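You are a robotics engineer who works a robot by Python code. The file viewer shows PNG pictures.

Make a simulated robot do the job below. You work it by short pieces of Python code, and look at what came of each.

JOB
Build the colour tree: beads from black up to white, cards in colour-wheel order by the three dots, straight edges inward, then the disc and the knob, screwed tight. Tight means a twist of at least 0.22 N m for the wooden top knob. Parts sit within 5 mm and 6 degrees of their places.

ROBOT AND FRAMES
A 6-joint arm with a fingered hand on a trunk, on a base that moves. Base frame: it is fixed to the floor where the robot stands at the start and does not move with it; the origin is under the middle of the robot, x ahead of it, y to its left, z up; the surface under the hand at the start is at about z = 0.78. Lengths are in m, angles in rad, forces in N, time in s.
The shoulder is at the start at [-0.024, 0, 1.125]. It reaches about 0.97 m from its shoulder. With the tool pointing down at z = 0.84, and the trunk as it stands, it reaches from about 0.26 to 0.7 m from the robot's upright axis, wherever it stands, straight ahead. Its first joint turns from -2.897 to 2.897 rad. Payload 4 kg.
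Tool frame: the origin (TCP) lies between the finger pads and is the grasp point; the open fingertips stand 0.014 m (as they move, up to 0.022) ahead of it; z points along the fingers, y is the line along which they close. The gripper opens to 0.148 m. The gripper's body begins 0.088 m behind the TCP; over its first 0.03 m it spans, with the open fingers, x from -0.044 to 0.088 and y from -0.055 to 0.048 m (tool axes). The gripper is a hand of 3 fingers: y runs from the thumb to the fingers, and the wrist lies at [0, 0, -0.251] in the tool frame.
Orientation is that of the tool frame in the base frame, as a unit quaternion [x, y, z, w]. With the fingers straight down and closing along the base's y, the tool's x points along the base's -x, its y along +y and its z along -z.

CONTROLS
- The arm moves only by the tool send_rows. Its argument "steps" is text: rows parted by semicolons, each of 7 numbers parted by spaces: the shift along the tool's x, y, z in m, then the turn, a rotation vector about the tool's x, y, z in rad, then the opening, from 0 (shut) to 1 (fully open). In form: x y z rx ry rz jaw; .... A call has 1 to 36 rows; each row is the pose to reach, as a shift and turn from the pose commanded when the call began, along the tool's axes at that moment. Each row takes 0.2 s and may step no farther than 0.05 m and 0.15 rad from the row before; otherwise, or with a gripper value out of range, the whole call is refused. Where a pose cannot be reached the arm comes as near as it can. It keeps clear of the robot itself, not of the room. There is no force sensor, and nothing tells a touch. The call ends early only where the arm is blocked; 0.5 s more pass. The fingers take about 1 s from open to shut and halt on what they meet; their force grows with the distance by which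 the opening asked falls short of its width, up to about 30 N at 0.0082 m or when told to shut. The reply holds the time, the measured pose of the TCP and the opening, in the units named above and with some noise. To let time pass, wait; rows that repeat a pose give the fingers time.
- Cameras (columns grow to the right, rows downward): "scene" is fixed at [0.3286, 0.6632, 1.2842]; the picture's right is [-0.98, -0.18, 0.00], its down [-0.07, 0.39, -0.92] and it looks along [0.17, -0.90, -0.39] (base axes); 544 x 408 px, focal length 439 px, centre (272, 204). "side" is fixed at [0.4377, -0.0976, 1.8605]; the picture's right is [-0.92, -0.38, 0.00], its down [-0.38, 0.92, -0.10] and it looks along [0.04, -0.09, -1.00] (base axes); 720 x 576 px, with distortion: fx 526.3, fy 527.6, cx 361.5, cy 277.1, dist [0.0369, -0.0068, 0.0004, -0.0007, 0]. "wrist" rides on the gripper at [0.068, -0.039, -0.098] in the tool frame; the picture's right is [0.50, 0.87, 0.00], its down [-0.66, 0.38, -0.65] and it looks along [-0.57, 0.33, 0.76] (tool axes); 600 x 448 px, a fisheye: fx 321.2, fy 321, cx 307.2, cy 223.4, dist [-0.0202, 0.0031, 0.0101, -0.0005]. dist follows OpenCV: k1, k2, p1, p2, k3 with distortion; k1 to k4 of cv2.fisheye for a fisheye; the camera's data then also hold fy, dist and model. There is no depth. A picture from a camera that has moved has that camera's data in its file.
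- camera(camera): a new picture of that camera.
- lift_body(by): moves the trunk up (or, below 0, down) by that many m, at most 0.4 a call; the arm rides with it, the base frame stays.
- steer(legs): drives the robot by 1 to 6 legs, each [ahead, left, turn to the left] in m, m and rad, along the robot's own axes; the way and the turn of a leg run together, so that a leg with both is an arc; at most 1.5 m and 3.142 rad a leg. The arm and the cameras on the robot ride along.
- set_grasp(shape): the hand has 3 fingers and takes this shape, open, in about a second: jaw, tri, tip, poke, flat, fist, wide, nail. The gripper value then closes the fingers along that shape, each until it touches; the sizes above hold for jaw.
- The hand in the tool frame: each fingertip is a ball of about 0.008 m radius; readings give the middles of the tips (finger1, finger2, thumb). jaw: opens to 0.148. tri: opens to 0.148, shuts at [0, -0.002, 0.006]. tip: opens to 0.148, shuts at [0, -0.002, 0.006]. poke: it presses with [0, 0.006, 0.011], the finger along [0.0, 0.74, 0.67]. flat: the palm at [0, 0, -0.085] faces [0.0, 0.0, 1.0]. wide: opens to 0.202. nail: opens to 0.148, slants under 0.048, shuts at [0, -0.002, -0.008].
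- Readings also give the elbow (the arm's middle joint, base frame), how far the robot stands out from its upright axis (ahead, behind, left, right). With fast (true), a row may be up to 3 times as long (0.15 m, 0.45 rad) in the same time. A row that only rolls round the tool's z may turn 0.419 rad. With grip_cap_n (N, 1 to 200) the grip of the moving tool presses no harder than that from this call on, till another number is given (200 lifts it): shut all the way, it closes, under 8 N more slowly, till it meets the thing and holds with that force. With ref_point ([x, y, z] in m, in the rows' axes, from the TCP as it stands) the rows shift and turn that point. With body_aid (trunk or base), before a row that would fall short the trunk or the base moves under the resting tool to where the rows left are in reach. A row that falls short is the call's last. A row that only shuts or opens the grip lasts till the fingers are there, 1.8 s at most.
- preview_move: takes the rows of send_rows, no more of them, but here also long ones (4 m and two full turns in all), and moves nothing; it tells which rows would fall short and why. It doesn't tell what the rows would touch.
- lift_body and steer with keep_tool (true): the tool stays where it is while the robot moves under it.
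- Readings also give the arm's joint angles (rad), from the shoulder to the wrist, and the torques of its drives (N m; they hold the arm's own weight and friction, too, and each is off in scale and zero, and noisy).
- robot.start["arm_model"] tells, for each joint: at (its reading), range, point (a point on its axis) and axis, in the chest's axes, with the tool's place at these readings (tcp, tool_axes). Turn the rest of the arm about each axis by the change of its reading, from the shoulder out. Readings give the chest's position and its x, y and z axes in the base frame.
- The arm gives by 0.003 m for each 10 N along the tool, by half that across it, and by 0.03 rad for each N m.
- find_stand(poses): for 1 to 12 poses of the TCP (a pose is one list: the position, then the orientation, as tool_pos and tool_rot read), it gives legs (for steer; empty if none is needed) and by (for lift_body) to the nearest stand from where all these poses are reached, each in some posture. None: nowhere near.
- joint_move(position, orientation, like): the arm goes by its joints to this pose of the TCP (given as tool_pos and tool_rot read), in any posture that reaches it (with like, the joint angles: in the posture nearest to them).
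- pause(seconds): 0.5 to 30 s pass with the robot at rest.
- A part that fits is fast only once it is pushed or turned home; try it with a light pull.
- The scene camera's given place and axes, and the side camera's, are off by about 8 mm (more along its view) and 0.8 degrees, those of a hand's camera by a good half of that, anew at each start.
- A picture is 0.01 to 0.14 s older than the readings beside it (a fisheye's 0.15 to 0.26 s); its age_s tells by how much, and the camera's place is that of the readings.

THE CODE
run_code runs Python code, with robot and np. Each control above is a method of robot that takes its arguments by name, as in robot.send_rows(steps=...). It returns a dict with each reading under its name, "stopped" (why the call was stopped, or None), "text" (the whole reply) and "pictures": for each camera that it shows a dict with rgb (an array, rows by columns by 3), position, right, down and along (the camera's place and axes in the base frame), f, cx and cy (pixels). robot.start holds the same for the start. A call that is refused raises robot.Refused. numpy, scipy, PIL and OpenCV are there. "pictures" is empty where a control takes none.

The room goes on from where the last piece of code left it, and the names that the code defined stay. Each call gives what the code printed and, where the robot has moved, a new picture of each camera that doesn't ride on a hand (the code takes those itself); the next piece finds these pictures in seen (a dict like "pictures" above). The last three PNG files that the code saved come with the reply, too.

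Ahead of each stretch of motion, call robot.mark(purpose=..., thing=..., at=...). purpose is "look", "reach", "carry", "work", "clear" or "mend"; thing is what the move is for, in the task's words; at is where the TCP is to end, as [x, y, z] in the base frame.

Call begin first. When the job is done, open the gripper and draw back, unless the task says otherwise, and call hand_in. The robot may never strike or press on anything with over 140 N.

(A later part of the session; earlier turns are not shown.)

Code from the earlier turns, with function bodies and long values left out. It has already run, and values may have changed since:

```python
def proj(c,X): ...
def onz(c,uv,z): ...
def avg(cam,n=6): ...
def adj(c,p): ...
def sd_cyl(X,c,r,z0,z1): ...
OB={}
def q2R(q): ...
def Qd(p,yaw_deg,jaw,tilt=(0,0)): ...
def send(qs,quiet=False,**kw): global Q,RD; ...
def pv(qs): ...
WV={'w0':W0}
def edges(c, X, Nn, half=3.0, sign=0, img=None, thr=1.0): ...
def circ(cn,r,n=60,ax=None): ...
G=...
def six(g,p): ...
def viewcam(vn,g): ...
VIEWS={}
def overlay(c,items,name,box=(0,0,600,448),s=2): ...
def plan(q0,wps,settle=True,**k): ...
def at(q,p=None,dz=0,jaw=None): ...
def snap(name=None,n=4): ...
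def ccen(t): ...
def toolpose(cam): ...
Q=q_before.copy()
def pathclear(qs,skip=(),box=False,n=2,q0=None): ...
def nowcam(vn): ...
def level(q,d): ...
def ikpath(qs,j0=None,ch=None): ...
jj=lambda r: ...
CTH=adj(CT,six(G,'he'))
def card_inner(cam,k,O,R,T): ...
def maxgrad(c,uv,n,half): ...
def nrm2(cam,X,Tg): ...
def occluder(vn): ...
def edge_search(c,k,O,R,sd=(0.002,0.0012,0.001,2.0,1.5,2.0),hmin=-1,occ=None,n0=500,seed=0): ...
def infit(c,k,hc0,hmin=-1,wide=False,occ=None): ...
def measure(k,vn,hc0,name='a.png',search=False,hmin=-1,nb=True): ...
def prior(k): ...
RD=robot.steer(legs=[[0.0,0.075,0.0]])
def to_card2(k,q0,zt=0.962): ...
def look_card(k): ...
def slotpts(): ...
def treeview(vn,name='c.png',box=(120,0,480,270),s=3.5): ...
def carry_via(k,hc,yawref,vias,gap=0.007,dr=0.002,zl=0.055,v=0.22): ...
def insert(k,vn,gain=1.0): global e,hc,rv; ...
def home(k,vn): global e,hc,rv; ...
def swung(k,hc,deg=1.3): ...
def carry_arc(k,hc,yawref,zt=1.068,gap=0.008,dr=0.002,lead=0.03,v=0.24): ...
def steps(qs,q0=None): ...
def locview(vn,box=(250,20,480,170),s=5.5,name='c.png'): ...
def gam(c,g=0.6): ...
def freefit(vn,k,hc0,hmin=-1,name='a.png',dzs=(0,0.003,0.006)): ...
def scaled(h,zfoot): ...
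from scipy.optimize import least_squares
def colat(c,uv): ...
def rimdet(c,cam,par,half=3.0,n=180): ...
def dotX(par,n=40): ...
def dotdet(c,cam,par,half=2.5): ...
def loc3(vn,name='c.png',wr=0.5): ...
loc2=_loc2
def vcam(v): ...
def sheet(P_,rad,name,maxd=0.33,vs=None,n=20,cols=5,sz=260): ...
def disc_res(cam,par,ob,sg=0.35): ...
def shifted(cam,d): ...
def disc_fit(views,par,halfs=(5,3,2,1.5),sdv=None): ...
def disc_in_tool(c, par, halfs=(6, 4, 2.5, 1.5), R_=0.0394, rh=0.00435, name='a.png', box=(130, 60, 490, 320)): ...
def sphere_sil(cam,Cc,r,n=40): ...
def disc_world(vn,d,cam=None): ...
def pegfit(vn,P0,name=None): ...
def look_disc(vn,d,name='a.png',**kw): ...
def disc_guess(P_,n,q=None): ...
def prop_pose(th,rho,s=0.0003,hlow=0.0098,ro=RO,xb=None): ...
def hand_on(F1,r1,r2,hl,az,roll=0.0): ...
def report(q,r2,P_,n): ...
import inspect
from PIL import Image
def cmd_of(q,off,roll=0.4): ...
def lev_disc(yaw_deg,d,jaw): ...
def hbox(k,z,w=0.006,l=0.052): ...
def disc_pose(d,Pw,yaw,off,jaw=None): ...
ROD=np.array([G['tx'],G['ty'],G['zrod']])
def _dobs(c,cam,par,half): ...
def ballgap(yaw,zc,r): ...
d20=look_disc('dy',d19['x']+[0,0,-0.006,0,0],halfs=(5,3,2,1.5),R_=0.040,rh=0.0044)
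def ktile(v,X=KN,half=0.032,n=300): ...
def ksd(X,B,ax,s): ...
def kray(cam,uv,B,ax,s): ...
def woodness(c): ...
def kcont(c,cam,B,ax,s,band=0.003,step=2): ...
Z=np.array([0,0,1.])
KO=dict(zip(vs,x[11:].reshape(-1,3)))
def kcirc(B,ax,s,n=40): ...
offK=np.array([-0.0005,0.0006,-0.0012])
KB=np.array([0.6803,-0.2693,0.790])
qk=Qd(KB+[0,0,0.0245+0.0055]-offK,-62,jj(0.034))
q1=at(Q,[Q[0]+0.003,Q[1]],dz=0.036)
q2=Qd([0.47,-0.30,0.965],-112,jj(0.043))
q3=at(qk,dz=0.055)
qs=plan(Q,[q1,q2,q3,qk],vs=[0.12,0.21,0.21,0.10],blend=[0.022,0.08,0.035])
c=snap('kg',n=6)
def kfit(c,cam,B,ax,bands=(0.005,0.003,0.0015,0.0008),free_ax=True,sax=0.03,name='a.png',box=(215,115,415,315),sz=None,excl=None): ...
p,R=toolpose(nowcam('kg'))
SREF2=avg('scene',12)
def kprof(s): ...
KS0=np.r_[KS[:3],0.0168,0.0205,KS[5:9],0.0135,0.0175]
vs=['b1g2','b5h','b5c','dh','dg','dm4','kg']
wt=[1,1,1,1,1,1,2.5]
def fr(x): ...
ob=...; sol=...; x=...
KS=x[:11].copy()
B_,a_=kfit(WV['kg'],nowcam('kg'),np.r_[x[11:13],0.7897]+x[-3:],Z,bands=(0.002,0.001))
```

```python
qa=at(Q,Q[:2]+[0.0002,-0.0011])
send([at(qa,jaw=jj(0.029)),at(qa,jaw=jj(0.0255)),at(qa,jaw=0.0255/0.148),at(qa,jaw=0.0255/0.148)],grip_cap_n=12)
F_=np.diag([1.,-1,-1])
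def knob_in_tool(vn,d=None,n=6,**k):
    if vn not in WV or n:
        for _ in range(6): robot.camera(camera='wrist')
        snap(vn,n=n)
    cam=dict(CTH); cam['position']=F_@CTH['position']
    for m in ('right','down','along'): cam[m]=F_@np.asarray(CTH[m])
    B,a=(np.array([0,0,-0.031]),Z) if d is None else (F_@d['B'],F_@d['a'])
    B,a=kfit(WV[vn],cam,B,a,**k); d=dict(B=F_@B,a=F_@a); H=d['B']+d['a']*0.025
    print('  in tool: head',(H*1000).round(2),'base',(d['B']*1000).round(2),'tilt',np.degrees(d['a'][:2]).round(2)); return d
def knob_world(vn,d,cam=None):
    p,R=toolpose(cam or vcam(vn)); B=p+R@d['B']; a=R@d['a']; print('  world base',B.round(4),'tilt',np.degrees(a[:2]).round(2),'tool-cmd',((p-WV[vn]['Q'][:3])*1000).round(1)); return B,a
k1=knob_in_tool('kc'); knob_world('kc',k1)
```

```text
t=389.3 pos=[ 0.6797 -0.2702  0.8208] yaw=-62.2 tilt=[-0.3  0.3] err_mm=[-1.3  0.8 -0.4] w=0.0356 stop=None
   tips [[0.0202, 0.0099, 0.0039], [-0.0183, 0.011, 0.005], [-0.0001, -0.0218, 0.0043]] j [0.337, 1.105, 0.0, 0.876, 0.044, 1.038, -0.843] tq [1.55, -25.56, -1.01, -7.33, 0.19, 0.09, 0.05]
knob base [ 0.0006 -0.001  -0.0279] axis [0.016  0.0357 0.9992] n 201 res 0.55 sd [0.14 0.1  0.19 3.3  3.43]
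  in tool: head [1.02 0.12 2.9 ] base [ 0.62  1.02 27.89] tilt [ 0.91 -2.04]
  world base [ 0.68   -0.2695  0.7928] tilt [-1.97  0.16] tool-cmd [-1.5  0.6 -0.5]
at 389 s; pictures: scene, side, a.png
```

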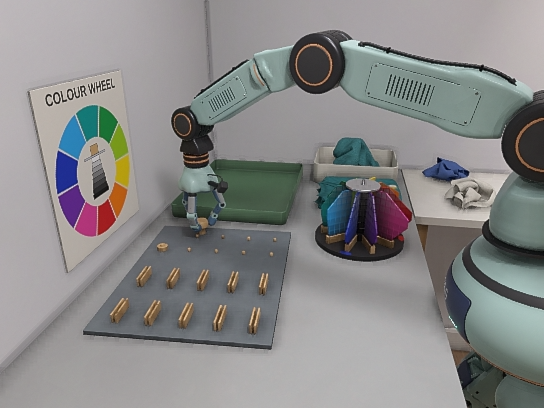

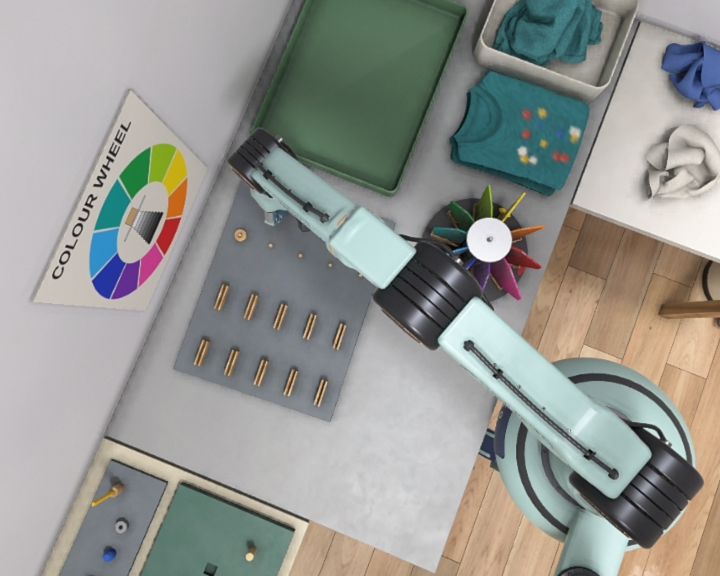

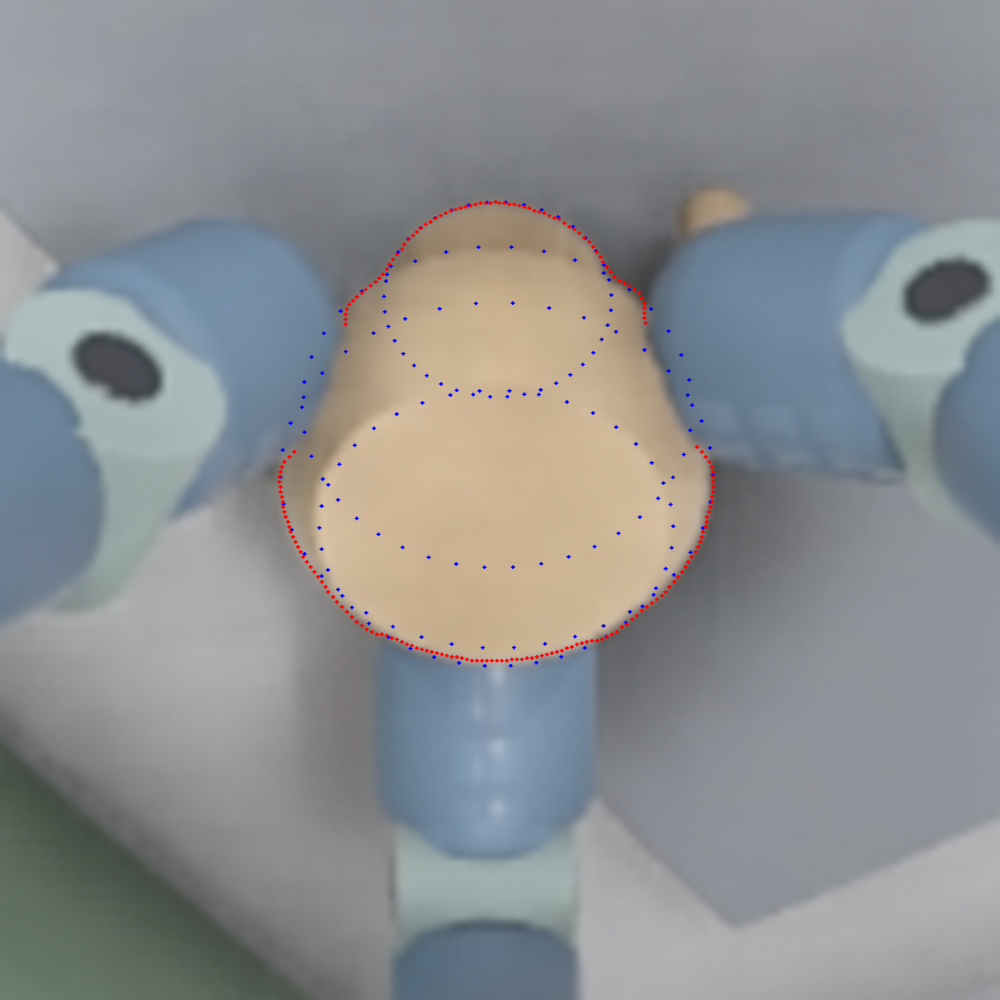

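```python
def knob_pose(d,Bw,yaw,off,k=1.0):
    a=np.r_[d['a'][:2]*k,d['a'][2]]; a/=np.linalg.norm(a)
    q=level(Qd([0,0,0],yaw,Q[6]),dict(ax=-a)); q[:3]=np.asarray(Bw)-q2R(q)@d['B']-off; return q
offT=np.array([-0.0008,0.0022,0.0006])
qh=knob_pose(k1,ROD+[0,0,0.007],19,offT,k=0.5); print(qh,np.degrees(qh[3:6]))
q1=at(Q,[Q[0]-0.004,Q[1]],dz=0.05)
q2=qh.copy(); q2[:3]=[0.44,-0.305,0.99]; q2[3]=np.radians(-8)
q3=at(qh,dz=0.018)
qs=plan(Q,[q1,q2,q3,qh],vs=[0.12,0.19,0.17,0.05],acc=0.35,blend=[0.035,0.07,0.016]); print(len(qs),steps(qs),pv(qs))
print(pathclear(qs,skip=('knob',)))
print([(round(np.linalg.norm(q[:2]-ROD[:2]),3),round(q[2]-0.028,3)) for q in qs])
print(ikpath(qs[::4],np.array(RD['joint angles'])).round(2),ikpath(qs,np.array(RD['joint angles']))[-1].round(3))
```

```text
[ 0.2944 -0.3249  0.972   0.3316 -0.0195  0.0017  0.1723] [19.     -1.116   0.0995]
17 (np.float64(0.034777441392592465), np.float64(0.12241093563254411)) every row is in reach
[(9.9, 'peg6', 'f1'), (21.8, 'rod', 'f1'), (28.2, 'disc', 'f2'), (42.2, 'peg5', 'th')]
[(np.float64(0.391), np.float64(0.802)), (np.float64(0.388), np.float64(0.823)), (np.float64(0.372), np.float64(0.849)), (np.float64(0.341), np.float64(0.866)), (np.float64(0.31), np.float64(0.882)), (np.float64(0.279), np.float64(0.897)), (np.float64(0.248), np.float64(0.912)), (np.float64(0.217), np.float64(0.928)), (np.float64(0.186), np.float64(0.942)), (np.float64(0.154), np.float64(0.952)), (np.float64(0.121), np.float64(0.959)), (np.float64(0.087), np.float64(0.962)), (np.float64(0.053), np.float64(0.962)), (np.float64(0.02), np.float64(0.962)), (np.float64(0.003), np.float64(0.952)), (np.float64(0.003), np.float64(0.944)), (np.float64(0.003), np.float64(0.944))]
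[[ 0.34  1.09  0.    0.88  0.05  1.05 -0.85  0.  ]
 [ 0.41  0.75  0.    1.34  0.06  0.93 -1.23  0.  ]
 [ 0.54  0.43  0.    1.77  0.07  0.83 -1.86  0.  ]
 [ 0.75  0.21  0.    2.1   0.11  0.73 -2.56  0.  ]
 [ 0.85  0.19  0.    2.22  0.14  0.64 -2.86  0.  ]] [ 0.852  0.187  0.     2.216  0.143  0.642 -2.864  0.   ]
at 389 s; pictures: scene, side
```

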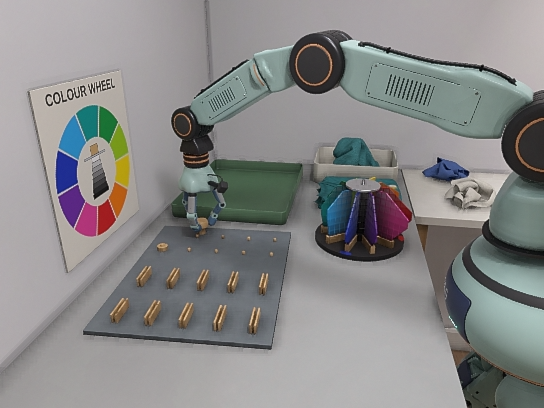

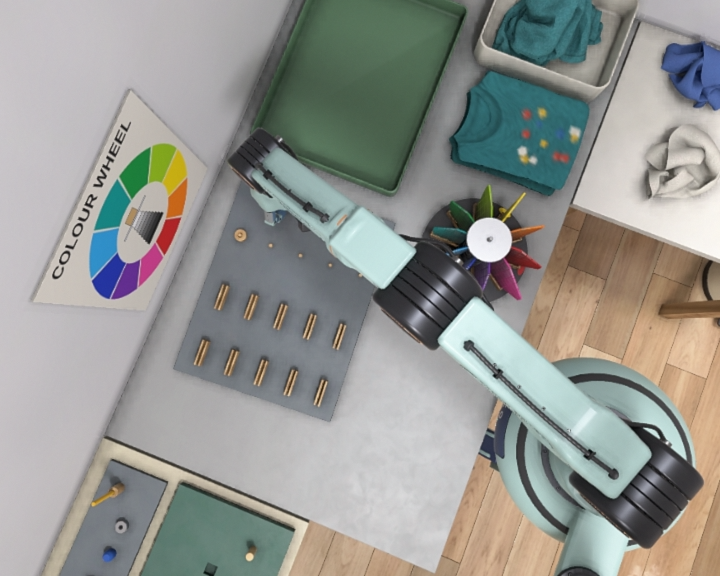

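```python
robot.mark(purpose='carry',thing='knob',at=[0.293,-0.322,0.964])
send(qs)
k2=knob_in_tool('kv',k1,bands=(0.003,0.0015,0.0008)); knob_world('kv',k2)
c=WV['kv']; Image.fromarray(gam(c)).resize((1350,1008),Image.BICUBIC).save('b.png')
SN=avg('scene',12)
Image.fromarray(np.hstack([np.array(Image.fromarray(s['rgb']).crop((325,140,405,205)).resize((720,585),Image.BICUBIC)) for s in (SREF2,SN)])).save('c.png')
```

```text
t=392.9 pos=[ 0.2931 -0.3226  0.9737] yaw=18.9 tilt=[-1.4  0. ] err_mm=[-1.3  2.3  1.7] w=0.0355 stop=None
   tips [[0.0194, 0.012, 0.0044], [-0.0191, 0.0113, 0.0034], [-0.0001, -0.0218, 0.0043]] j [0.85, 0.182, 0.0, 2.227, 0.141, 0.634, -2.857] tq [1.64, -12.89, -0.59, -5.89, 0.05, 0.09, 0.04]
knob base [-0.0013 -0.0019 -0.0321] axis [-0.0659 -0.0235  0.9975] n 198 res 0.5 sd [0.15 0.1  0.18 3.51 3.39]
  in tool: head [-2.94  2.49  7.15] base [-1.3   1.9  32.09] tilt [-3.78  1.35]
  world base [ 0.2935 -0.3209  0.9409] tilt [3.15 3.88] tool-cmd [-1.6  2.6  1. ]
at 393 s; pictures: scene, side, a.png, b.png, c.png
```

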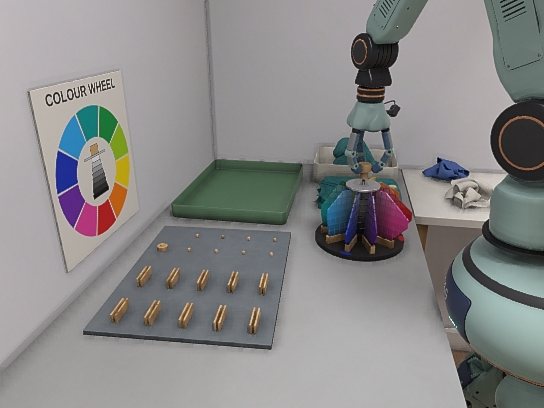

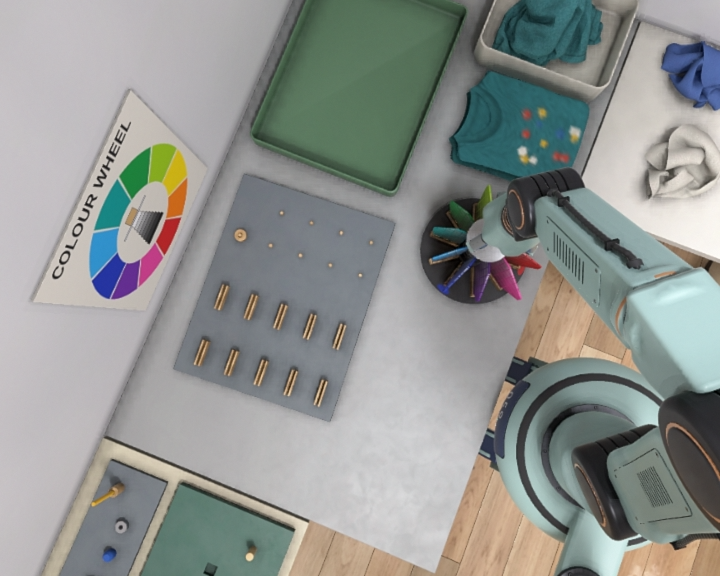

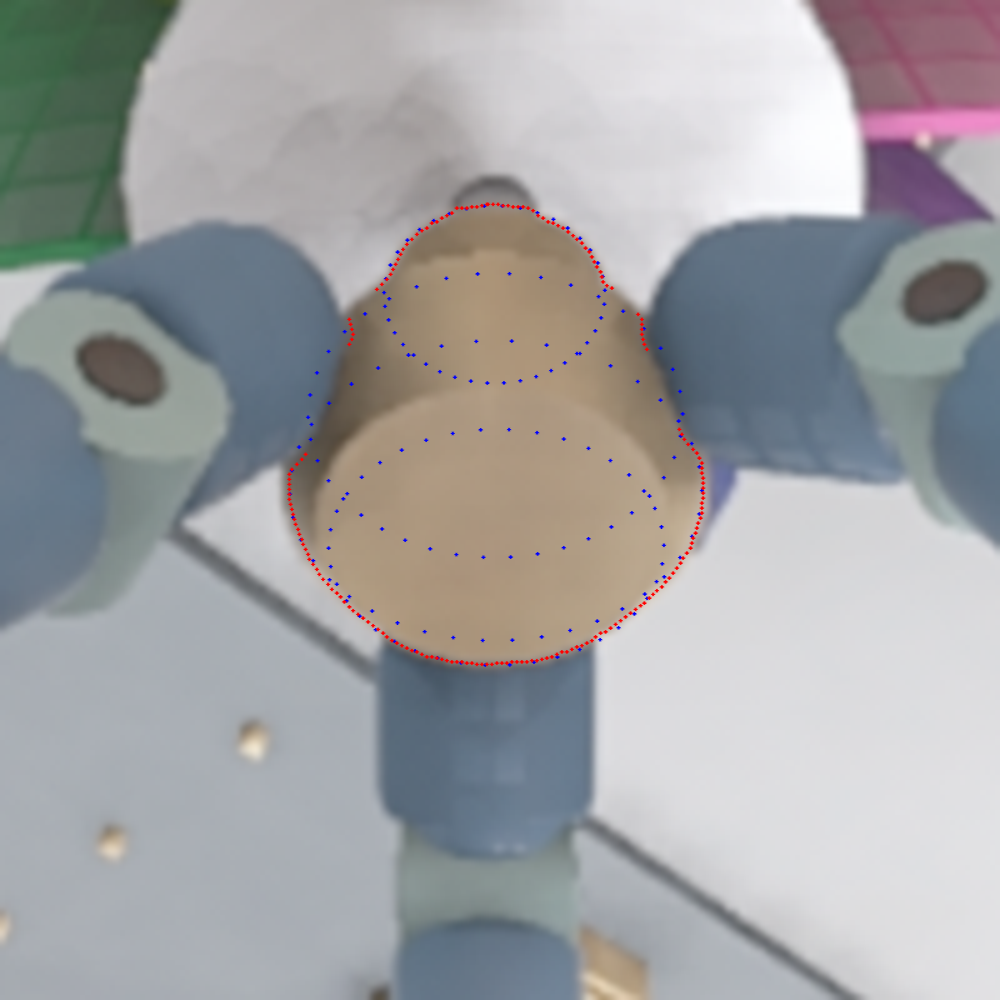

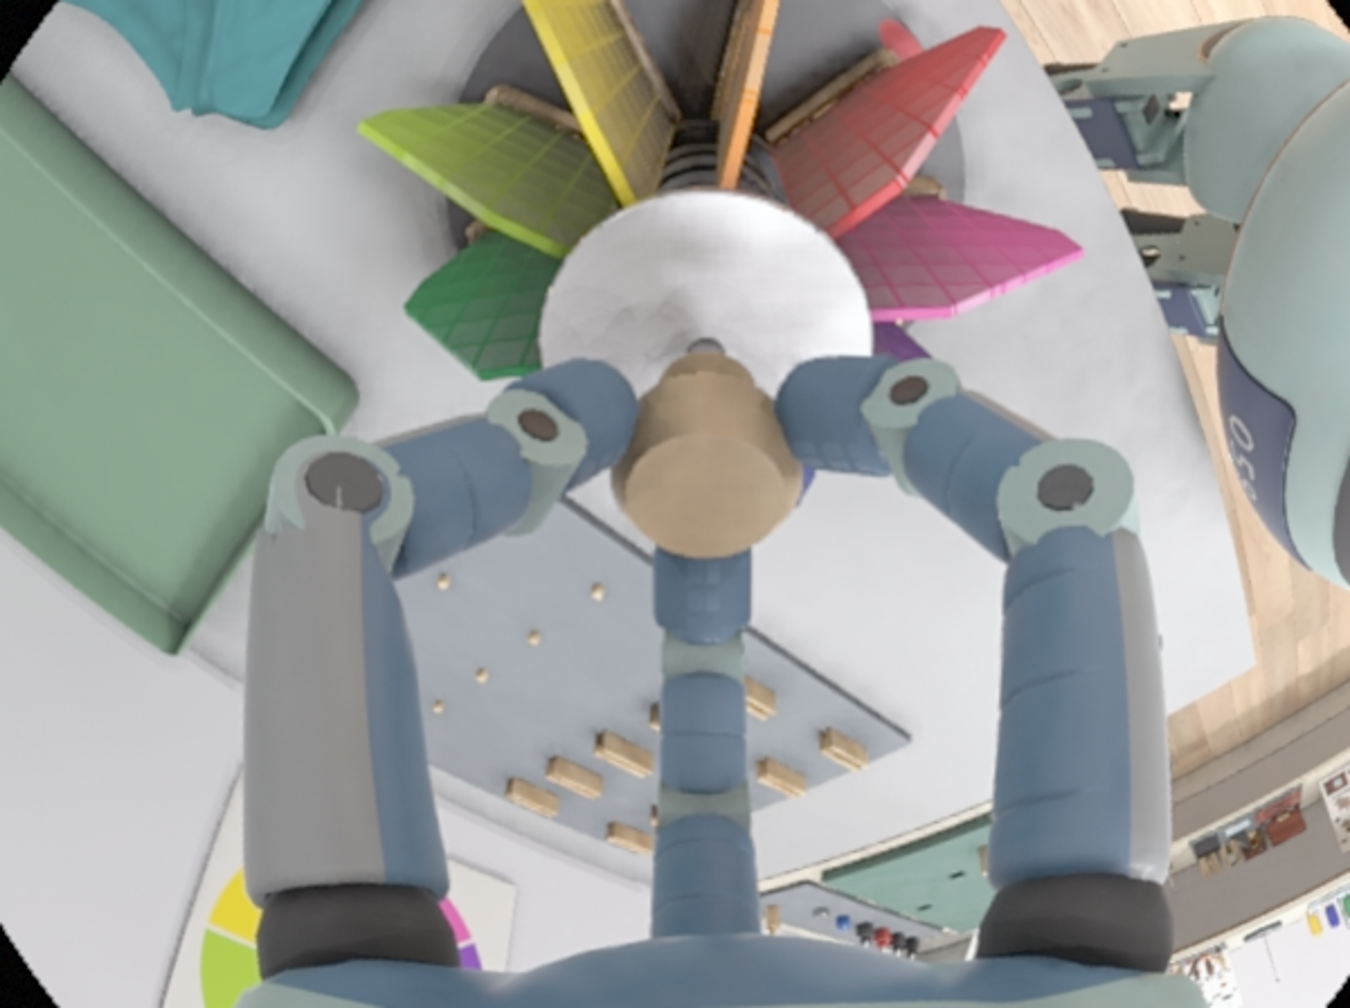

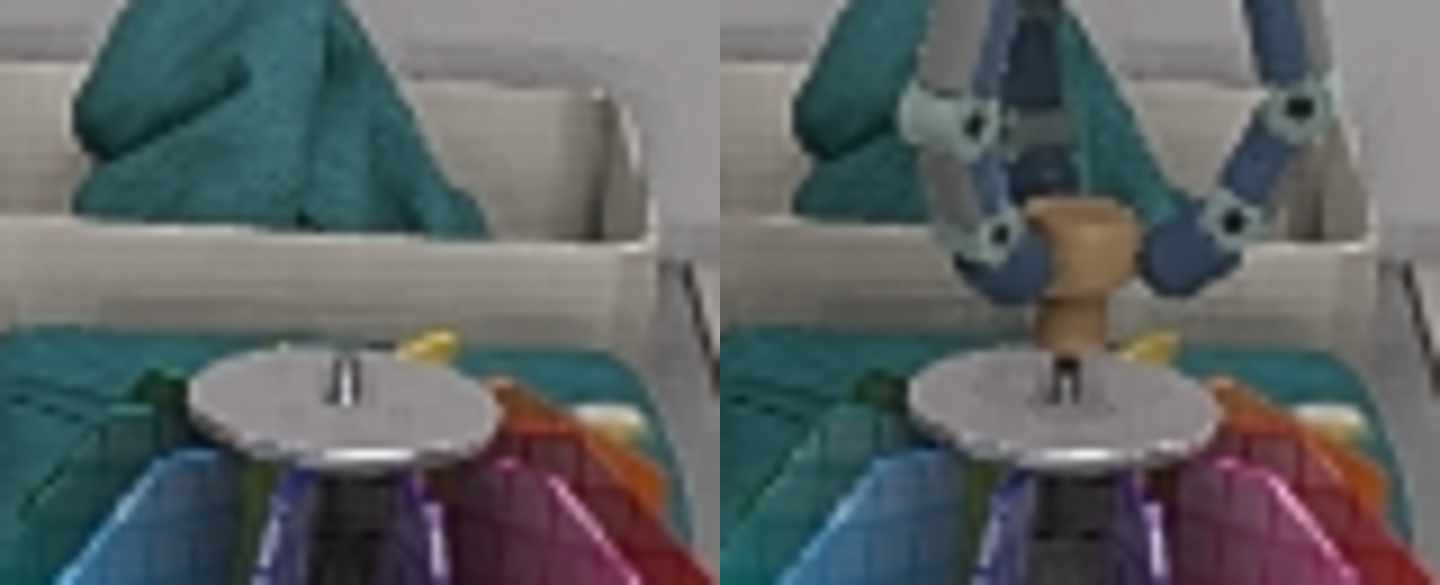

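```python
CTF=dict(CTH); CTF['position']=F_@CTH['position']
for m in ('right','down','along'): CTF[m]=F_@np.asarray(CTH[m])
Image.fromarray(np.hstack([np.array(Image.fromarray(WV[v]['rgb']).crop((255,140,370,260)).resize((575,600),Image.BICUBIC)) for v in ('kg','kc','kv')])).save('a.png')
```

```text
at 393 s; pictures: a.png
```

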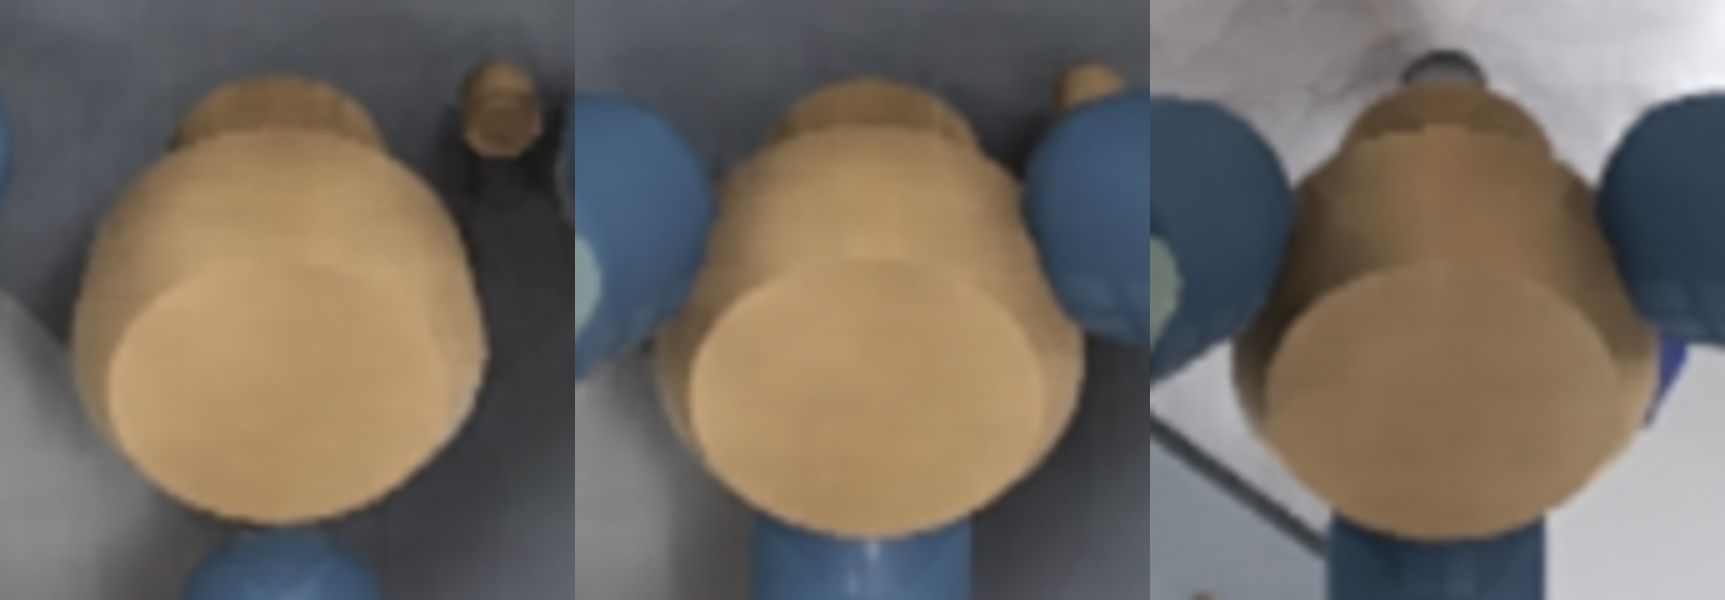

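```python
KC=np.array([[0.0107,0.0],[0.0165,0.0193],[0.0172,0.0293],[0.0138,0.0354]])
def kfeat(cam,B,a,C,held=True):
    t=cam['position']-B; t-=a*(t@a); t/=np.linalg.norm(t); s=np.cross(a,t); out=[]
    arcs=[np.arange(-66,67,8.25),np.r_[np.arange(-48,49,6.)],np.r_[np.arange(96,170,6.),-np.arange(96,170,6.)],np.r_[np.arange(-120,121,8.)]]
    for (r,h),ang in zip(C,arcs):
        w=np.radians(ang); N=np.outer(np.cos(w),t)+np.outer(np.sin(w),s); out.append((B+a*h+r*N,N,np.cross(a,N)))
    return out
def kobs(c,cam,B,a,C,half):
    ob=[]; g=c['rgbf']@[0.299,0.587,0.114]
    for j,(X,N,T) in enumerate(kfeat(cam,B,a,C)):
        uv=proj(cam,X); tg=proj(cam,X+T*1e-4)-uv; tg/=np.linalg.norm(tg,axis=1)[:,None]; n=np.c_[-tg[:,1],tg[:,0]]
        e,st=maxgrad(c,uv,n,half); ok=st>(2.0 if j in(1,3) else 5); ob.append((np.where(ok)[0],e[ok],n[ok]))
    return ob
def kres(cam,B,a,C,ob,sg=0.35): return [((proj(cam,f[0][i])-e)*n).sum(1)/sg if len(i) else np.zeros(0) for f,(i,e,n) in zip(kfeat(cam,B,a,C),ob)]
def kshow(c,cam,B,a,C,ob,name,box=(255,140,370,260)): overlay({'rgb':gam(c)},[(proj(cam,f[0]),(0,0,255)) for f in kfeat(cam,B,a,C)]+[(o[1],(255,0,0)) for o in ob],name,box,8)
c=WV['kg']; cam=nowcam('kg'); x=np.r_[0.6806,-0.2701,0.7889,KC.ravel()]
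for half in (2.5,1.8,1.5):
    ob=kobs(c,cam,x[:3],Z,x[3:].reshape(4,2),half)
    s=least_squares(lambda x:np.concatenate(kres(cam,x[:3],Z,x[3:].reshape(4,2),ob)+[[(x[2]-0.7892)/0.0003],(x[3:]-KC.ravel())/np.array([.3,.01,.6,1,.3,1,.4,.4])*1000]),x,loss='soft_l1',x_scale=1e-3); x=s.x
print(x[:3].round(4),(x[3:]*1000).round(2),[np.median(np.abs(r)).round(2) for r in kres(cam,x[:3],Z,x[3:].reshape(4,2),ob)]); KC2=x[3:].reshape(4,2); kshow(c,cam,x[:3],Z,KC2,ob,'a.png')
def knob_in_tool(vn,d,new=True,halfs=(3,2,1.5),name='b.png',stip=0.0005):
    if new:
        for _ in range(6): robot.camera(camera='wrist')
        snap(vn,n=6)
    c=WV[vn]; H=F_@(d['B']+d['a']*0.025); a=F_@d['a']; x=np.r_[H,a[:2]]
    def pose(x): a=np.r_[x[3:5],np.sqrt(1-x[3]**2-x[4]**2)]; return x[:3]-a*0.025,a
    cc=ccen(c['rd']['fingertips']); cc=np.array([cc[0],-cc[1]])*(1e-3 if np.abs(cc[:2]).max()>0.02 else 1)
    for half in halfs:
        ob=kobs(c,CTF,*pose(x),KC2,half)
        s=least_squares(lambda x:np.concatenate(kres(CTF,*pose(x),KC2,ob)+[(x[:2]-cc)/stip]),x,loss='soft_l1',x_scale=[1e-3]*3+[.02]*2); x=s.x
    B,a=pose(x); 
    if name: kshow(c,CTF,B,a,KC2,ob,name)
    d=dict(B=F_@B,a=F_@a); H=d['B']+d['a']*0.025
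    print(vn,'in tool: head',(H*1000).round(2),'base',(d['B']*1000).round(2),'tilt',np.degrees(d['a'][:2]).round(2),'tips centre',(cc*[1000,-1000]).round(1),[(len(r),float(np.median(np.abs(r)).round(2))) for r in kres(CTF,B,a,KC2,ob) if len(r)]); return d
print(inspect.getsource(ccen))
k1=knob_in_tool('kc',k1,new=False); knob_world('kc',k1)
k2=knob_in_tool('kv',k1,new=False,name='c.png'); knob_world('kv',k2)
```

```text
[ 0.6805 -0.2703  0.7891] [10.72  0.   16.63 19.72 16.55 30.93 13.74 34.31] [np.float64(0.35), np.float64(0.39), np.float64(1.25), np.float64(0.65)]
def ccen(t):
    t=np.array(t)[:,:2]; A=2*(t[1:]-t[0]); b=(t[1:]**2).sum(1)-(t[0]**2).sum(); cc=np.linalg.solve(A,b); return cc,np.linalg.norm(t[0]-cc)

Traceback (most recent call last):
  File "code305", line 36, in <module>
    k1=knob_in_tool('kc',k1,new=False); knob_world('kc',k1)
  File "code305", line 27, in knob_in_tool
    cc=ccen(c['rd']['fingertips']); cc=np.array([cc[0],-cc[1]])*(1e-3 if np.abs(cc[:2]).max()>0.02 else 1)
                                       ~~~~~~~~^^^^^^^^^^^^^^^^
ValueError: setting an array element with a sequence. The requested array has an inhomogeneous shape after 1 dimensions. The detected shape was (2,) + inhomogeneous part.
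at 393 s; pictures: a.png
```

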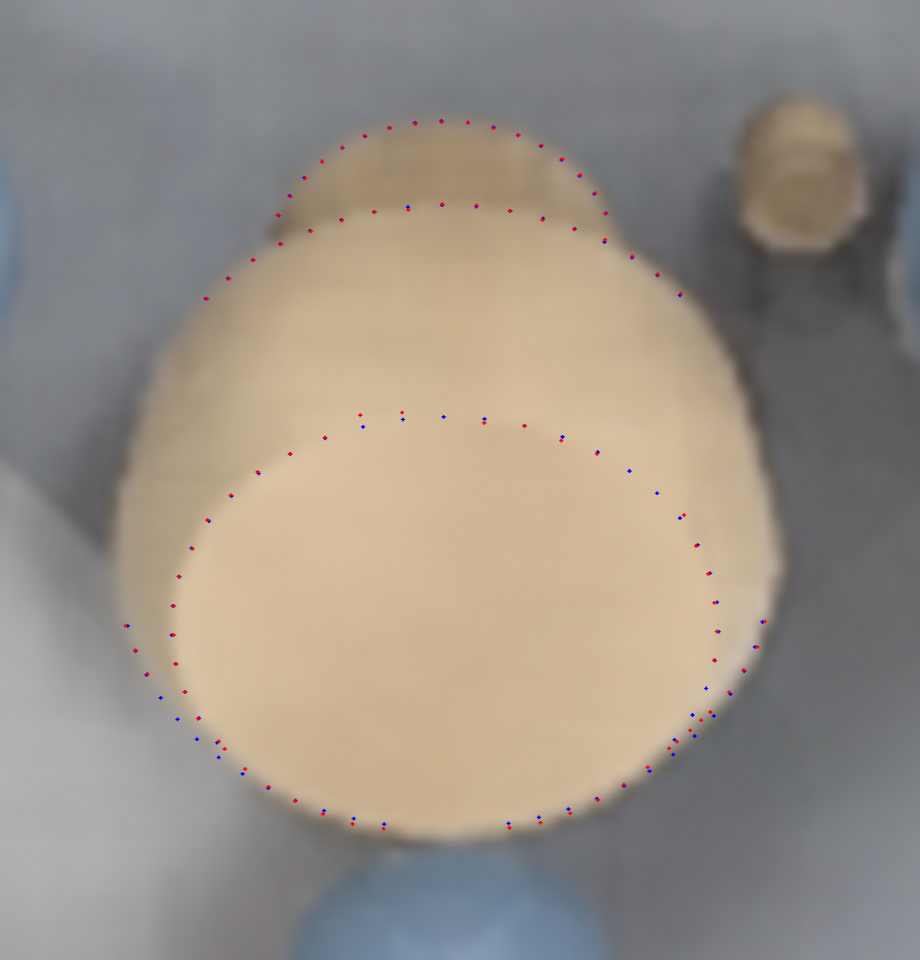

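```python
def kfeat(cam,B,a,C,held=True):
    t=cam['position']-B; t-=a*(t@a); t/=np.linalg.norm(t); s=np.cross(a,t); out=[]
    arcs=[np.arange(-66,67,8.25),np.r_[np.arange(-36,37,4.5)],np.r_[np.arange(84,116,5.),-np.arange(84,116,5.)],np.r_[np.arange(-96,97,8.),np.arange(145,216,7.)]]
    for (r,h),ang in zip(C,arcs):
        w=np.radians(ang); N=np.outer(np.cos(w),t)+np.outer(np.sin(w),s); out.append((B+a*h+r*N,N,np.cross(a,N)))
    return out
c=WV['kg']; cam=nowcam('kg'); x=np.r_[0.6806,-0.2701,0.7889,KC.ravel()]
for half in (2.5,1.8,1.5):
    ob=kobs(c,cam,x[:3],Z,x[3:].reshape(4,2),half)
    s=least_squares(lambda x:np.concatenate(kres(cam,x[:3],Z,x[3:].reshape(4,2),ob)+[[(x[2]-0.7892)/0.0003],(x[3:]-KC.ravel())/np.array([.3,.01,.6,1,.3,1,.4,.4])*1000]),x,loss='soft_l1',x_scale=1e-3); x=s.x
print(x[:3].round(4),(x[3:]*1000).round(2),[np.median(np.abs(r)).round(2) for r in kres(cam,x[:3],Z,x[3:].reshape(4,2),ob)]); KC2=x[3:].reshape(4,2); kshow(c,cam,x[:3],Z,KC2,ob,'a.png')
def knob_in_tool(vn,d,new=True,halfs=(3,2,1.5),name='b.png',stip=0.0007):
    if new:
        for _ in range(6): robot.camera(camera='wrist')
        snap(vn,n=6)
    c=WV[vn]; H=F_@(d['B']+d['a']*0.025); a=F_@d['a']; x=np.r_[H,a[:2]]
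    def pose(x): a=np.r_[x[3:5],np.sqrt(1-x[3]**2-x[4]**2)]; return x[:3]-a*0.025,a
    cc=ccen(c['rd']['fingertips'])[0]*[1,-1]
    for half in halfs:
        ob=kobs(c,CTF,*pose(x),KC2,half)
        s=least_squares(lambda x:np.concatenate(kres(CTF,*pose(x),KC2,ob)+[(x[:2]-cc)/stip]),x,loss='soft_l1',x_scale=[1e-3]*3+[.02]*2); x=s.x
    B,a=pose(x); 
    if name: kshow(c,CTF,B,a,KC2,ob,name)
    d=dict(B=F_@B,a=F_@a); H=d['B']+d['a']*0.025
    print(vn,'in tool: head',(H*1000).round(2),'base',(d['B']*1000).round(2),'tilt',np.degrees(d['a'][:2]).round(2),'tips centre',(cc*[1000,-1000]).round(1),[(len(r),float(np.median(np.abs(r)).round(2))) for r in kres(CTF,B,a,KC2,ob) if len(r)]); return d
k1=knob_in_tool('kc',k1,new=False); knob_world('kc',k1)
k2=knob_in_tool('kv',k1,new=False,name='c.png'); knob_world('kv',k2)
```

```text
[ 0.6804 -0.2703  0.7891] [10.69  0.   16.57 19.67 17.09 29.53 13.73 34.39] [np.float64(0.36), np.float64(0.4), np.float64(0.34), np.float64(0.67)]
kc in tool: head [ 1.36 -0.41  1.79] base [ 0.94  0.67 26.77] tilt [ 0.95 -2.47] tips centre [0.7 0.1] [(17, 0.29), (16, 0.38), (14, 0.39), (34, 0.3)]
  world base [ 0.6796 -0.2694  0.7939] tilt [-2.36  0.  ] tool-cmd [-1.5  0.6 -0.5]
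kv in tool: head [ 1.13 -0.18  1.9 ] base [ 0.61  0.8  26.87] tilt [ 1.2  -2.27] tips centre [0.4 0.5] [(16, 0.26), (16, 0.61), (14, 0.74), (34, 0.53)]
  world base [ 0.292  -0.3224  0.9461] tilt [-0.4  -1.14] tool-cmd [-1.6  2.6  1. ]
at 393 s; pictures: a.png, b.png, c.png
```

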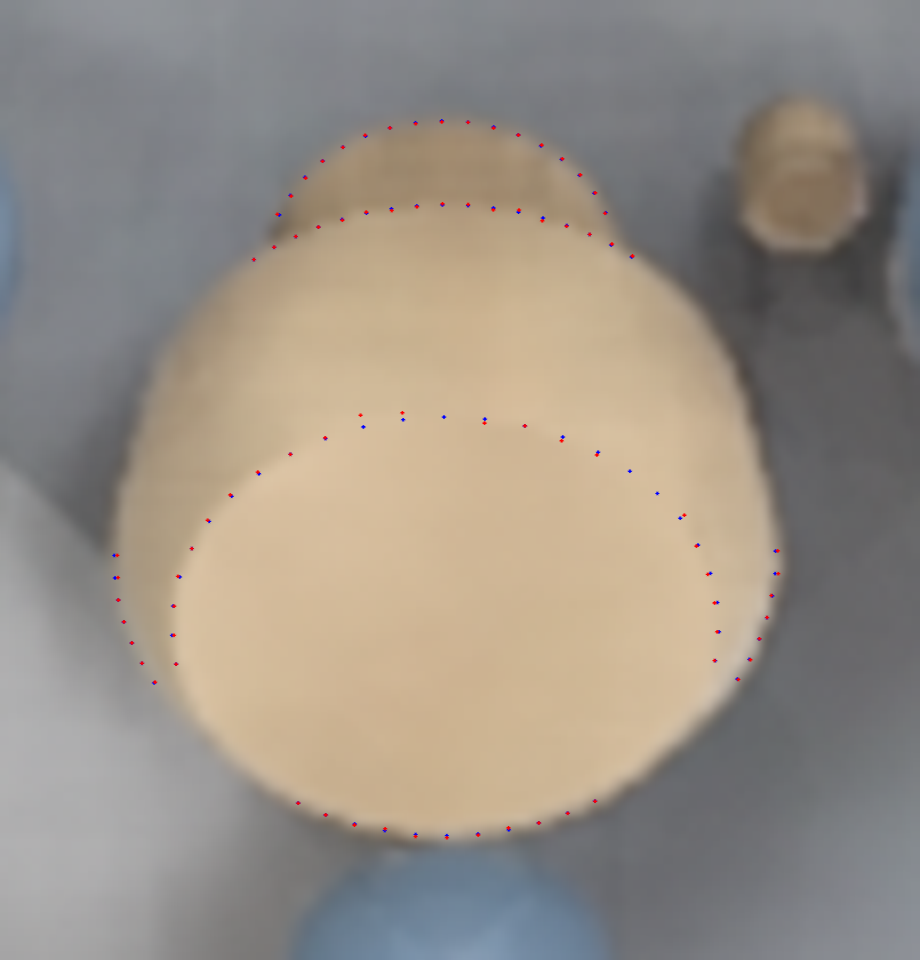

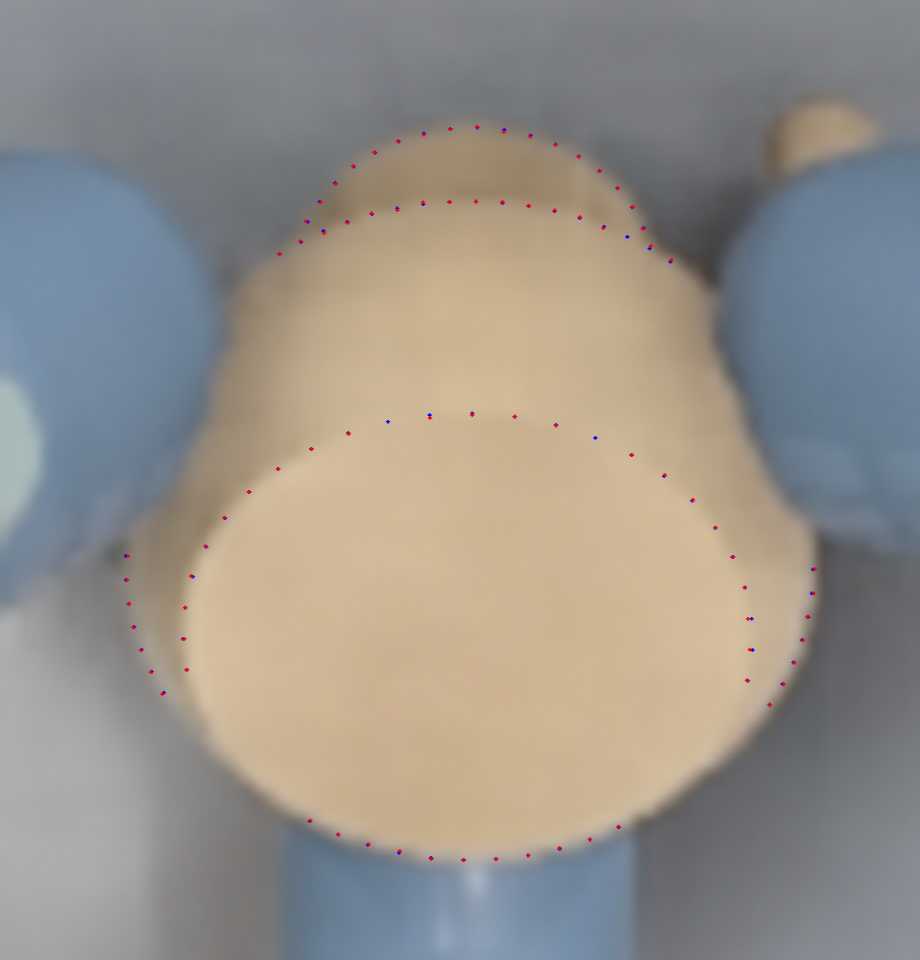

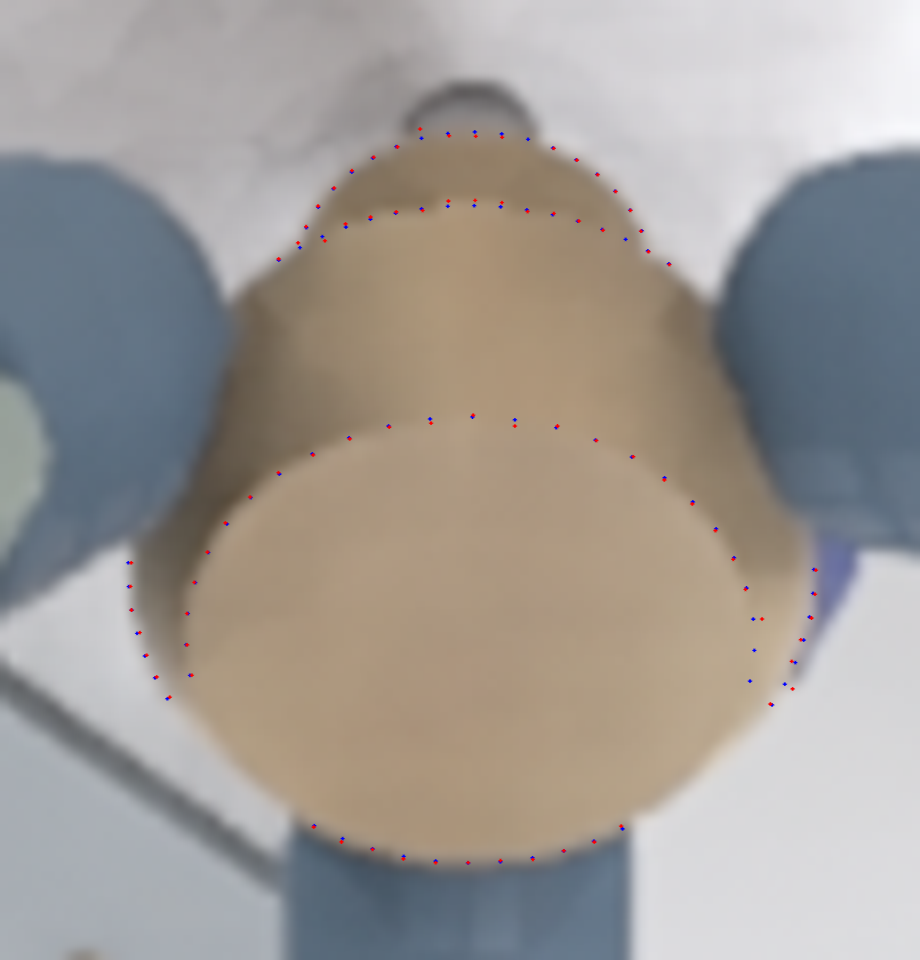

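```python
DZ=0.9264
def disc_loc(vn,name='a.png',hole=True,zsd=0.0007,box=(225,70,405,200)):
    c=WV[vn]; cam=nowcam(vn); x=np.array([ROD[0],ROD[1],DZ])
    t=cam['position']-x; t[2]=0; t/=np.linalg.norm(t); s_=np.cross(Z,t)
    def fe(x):
        out=[]
        for r,dz,ang in ((0.040,0,np.r_[np.arange(72,100,3.),-np.arange(72,100,3.)]),(0.0398,-0.0047,np.arange(-50,51,4.)),(0.0044,0,np.arange(-50,51,10.) if hole else np.zeros(0))):
            w=np.radians(ang); N=np.outer(np.cos(w),t)+np.outer(np.sin(w),s_); out.append((x+[0,0,dz]+r*N,N,np.cross(Z,N)))
        return out
    g=c['rgbf']@[0.299,0.587,0.114]
    for half in (4,2.5,1.5):
        ob=[]
        for j,(X,N,T) in enumerate(fe(x)):
            if not len(X): ob.append((np.zeros(0,int),np.zeros((0,2)),np.zeros((0,2)))); continue
            uv=proj(cam,X); tg=proj(cam,X+T*1e-4)-uv; tg/=np.linalg.norm(tg,axis=1)[:,None]; n=np.c_[-tg[:,1],tg[:,0]]
            e,st,ok=edges(cam,X,N,half,1 if j==2 else -1,img=g,thr=6); ob.append((np.where(ok)[0],e[ok],n[ok]))
        def fr(x,sp=False):
            r=[((proj(cam,f[0][i])-e)*n).sum(1)/sg if len(i) else np.zeros(0) for f,(i,e,n),sg in zip(fe(x),ob,(0.4,1.5,0.35))]
            return r if sp else np.concatenate(r+[[(x[2]-DZ)/zsd]])
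        x=least_squares(fr,x,loss='soft_l1',x_scale=1e-3).x
    print(vn,'disc seen at',x.round(4),[(len(r),float(np.median(r).round(2)),float(np.median(np.abs(r)).round(2))) for r in fr(x,True) if len(r)])
    if name: overlay({'rgb':gam(c)},[(proj(cam,f[0]),(0,0,255)) for f in fe(x) if len(f[0])]+[(o[1],(255,0,0)) for o in ob if len(o[1])],name,box,7)
    return x
xd=disc_loc('kv'); B,a=knob_world('kv',k2,nowcam('kv')); print('disc centre - knob base',((xd-B)*1000).round(2))
# rod tip against the disc's centre in the earlier view
cam=nowcam('dy'); P_,n=disc_world('dy',d20,cam); c=WV['dy']
overlay({'rgb':gam(c)},[(proj(cam,circ(P_+[0,0,0.0113],0.0028,16)[0]),(255,0,0)),(proj(cam,circ(P_,0.0044,16)[0]),(0,0,255))],'b.png',(293,185,335,235),18)
```

```text
kv disc seen at [ 0.2934 -0.321   0.9231] [(15, 0.07, 0.18), (19, 0.39, 0.39), (11, -0.22, 0.22)]
  world base [ 0.292  -0.3224  0.9461] tilt [-0.4  -1.14] tool-cmd [-1.6  2.6  1. ]
disc centre - knob base [  1.34   1.42 -23.05]
dy disc top centre [ 0.2918 -0.323   0.9262] tilt 0.12 high az 150.3 tool-cmd [-1.1  2.3  1.3]
at 393 s; pictures: a.png, b.png
```

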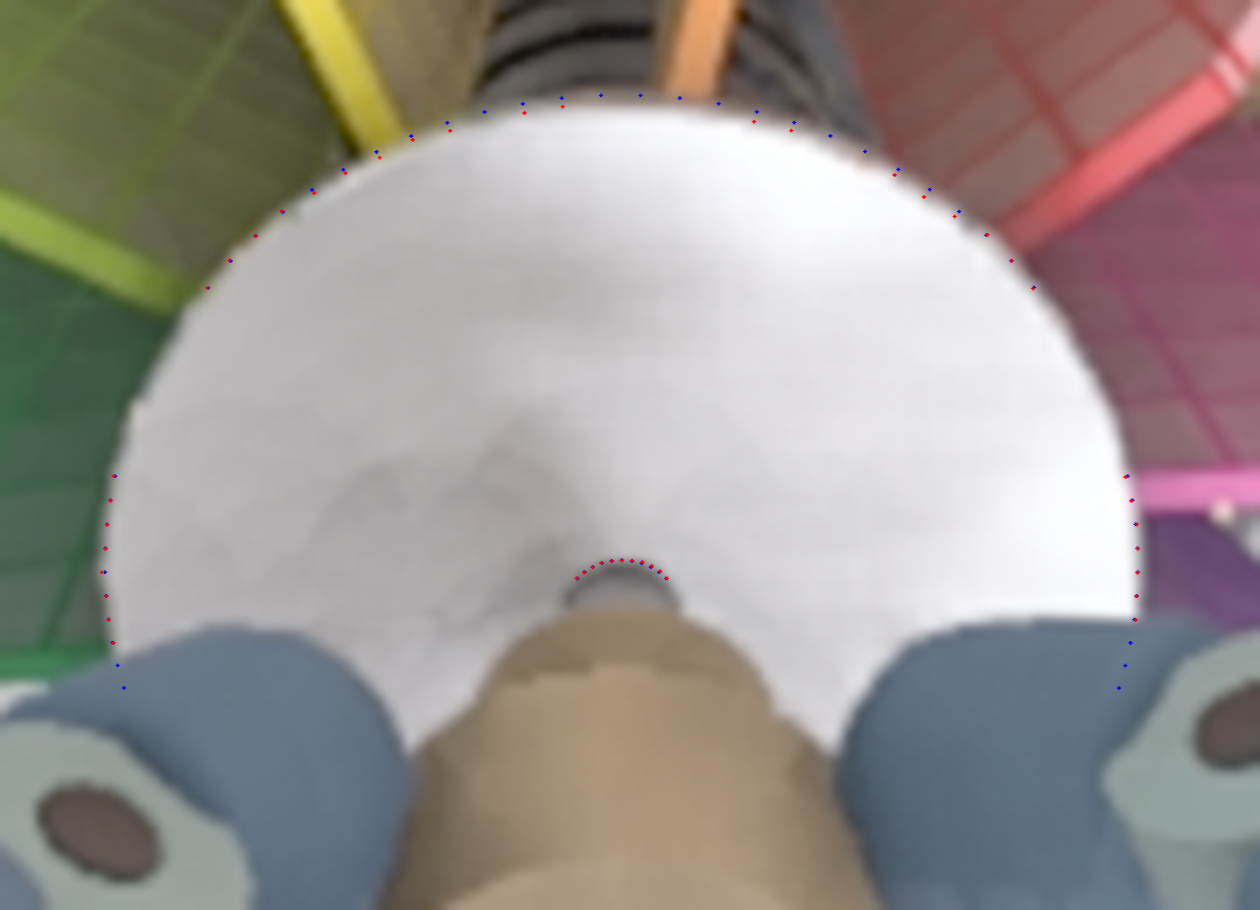

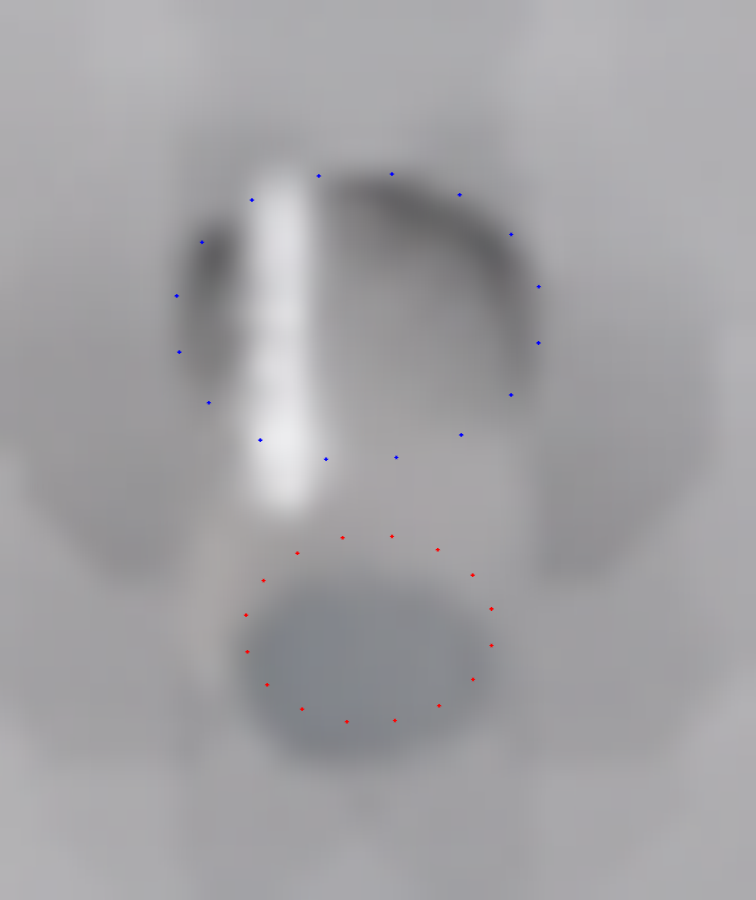

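```python
cam=loc2('kv'); loc3('kv',name='a.png'); cam=viewcam('kv',G)
B,a=knob_world('kv',k2,cam); print('rod - base',((ROD-B)*1000).round(2))
for zz in (0.925,0.926,0.927):
    uv=proj(nowcam('kv'),[xd]); print(zz,onz(cam,uv,zz)[0].round(4),onz(nowcam('kv'),uv,zz)[0].round(4))
print([k for k in VIEWS if k[0] in 'SC'])
sc=adj(SN,six(G,'S')); sc0=adj(SREF2,six(G,'S'))
def rodpts(): return np.vstack([circ([ROD[0],ROD[1],z],0.004,10)[0] for z in (0.9265,0.9362)])
overlay({'rgb':gam(SREF2)},[(proj(sc0,rodpts()),(255,0,0)),(proj(sc0,circ([ROD[0],ROD[1],0.9264],0.04,40)[0]),(0,255,255))],'b.png',(340,158,386,196),22)
overlay({'rgb':gam(SN)},[(proj(sc,rodpts()),(255,0,0)),(proj(sc,circ([ROD[0],ROD[1],0.9264],0.04,40)[0]),(0,255,255))]+[(proj(sc,circ(B+a*h,r,24)[0]),(0,0,255)) for r,h in KC2[[0,2,3]]],'c.png',(340,158,386,196),22)
```

```text
loc kv [19, 2] 0.32 [ 1.1   1.73  0.29  2.97 -2.1  -0.09]
loc3 kv [(7, 0.68), (19, 0.15), (2, 0.63)] [ 1.31  2.11 -0.    1.48 -1.43 -0.01]
  world base [ 0.2935 -0.3201  0.9463] tilt [-0.48 -1.23] tool-cmd [-0.1  4.8  1.1]
rod - base [-0.83 -2.37 -8.56]
0.925 [ 0.2943 -0.3194  0.925 ] [ 0.2927 -0.3218  0.925 ]
0.926 [ 0.2939 -0.3198  0.926 ] [ 0.2923 -0.3222  0.926 ]
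0.927 [ 0.2936 -0.3202  0.927 ] [ 0.292  -0.3226  0.927 ]
['S1', 'C1']
at 393 s; pictures: a.png, b.png, c.png
```

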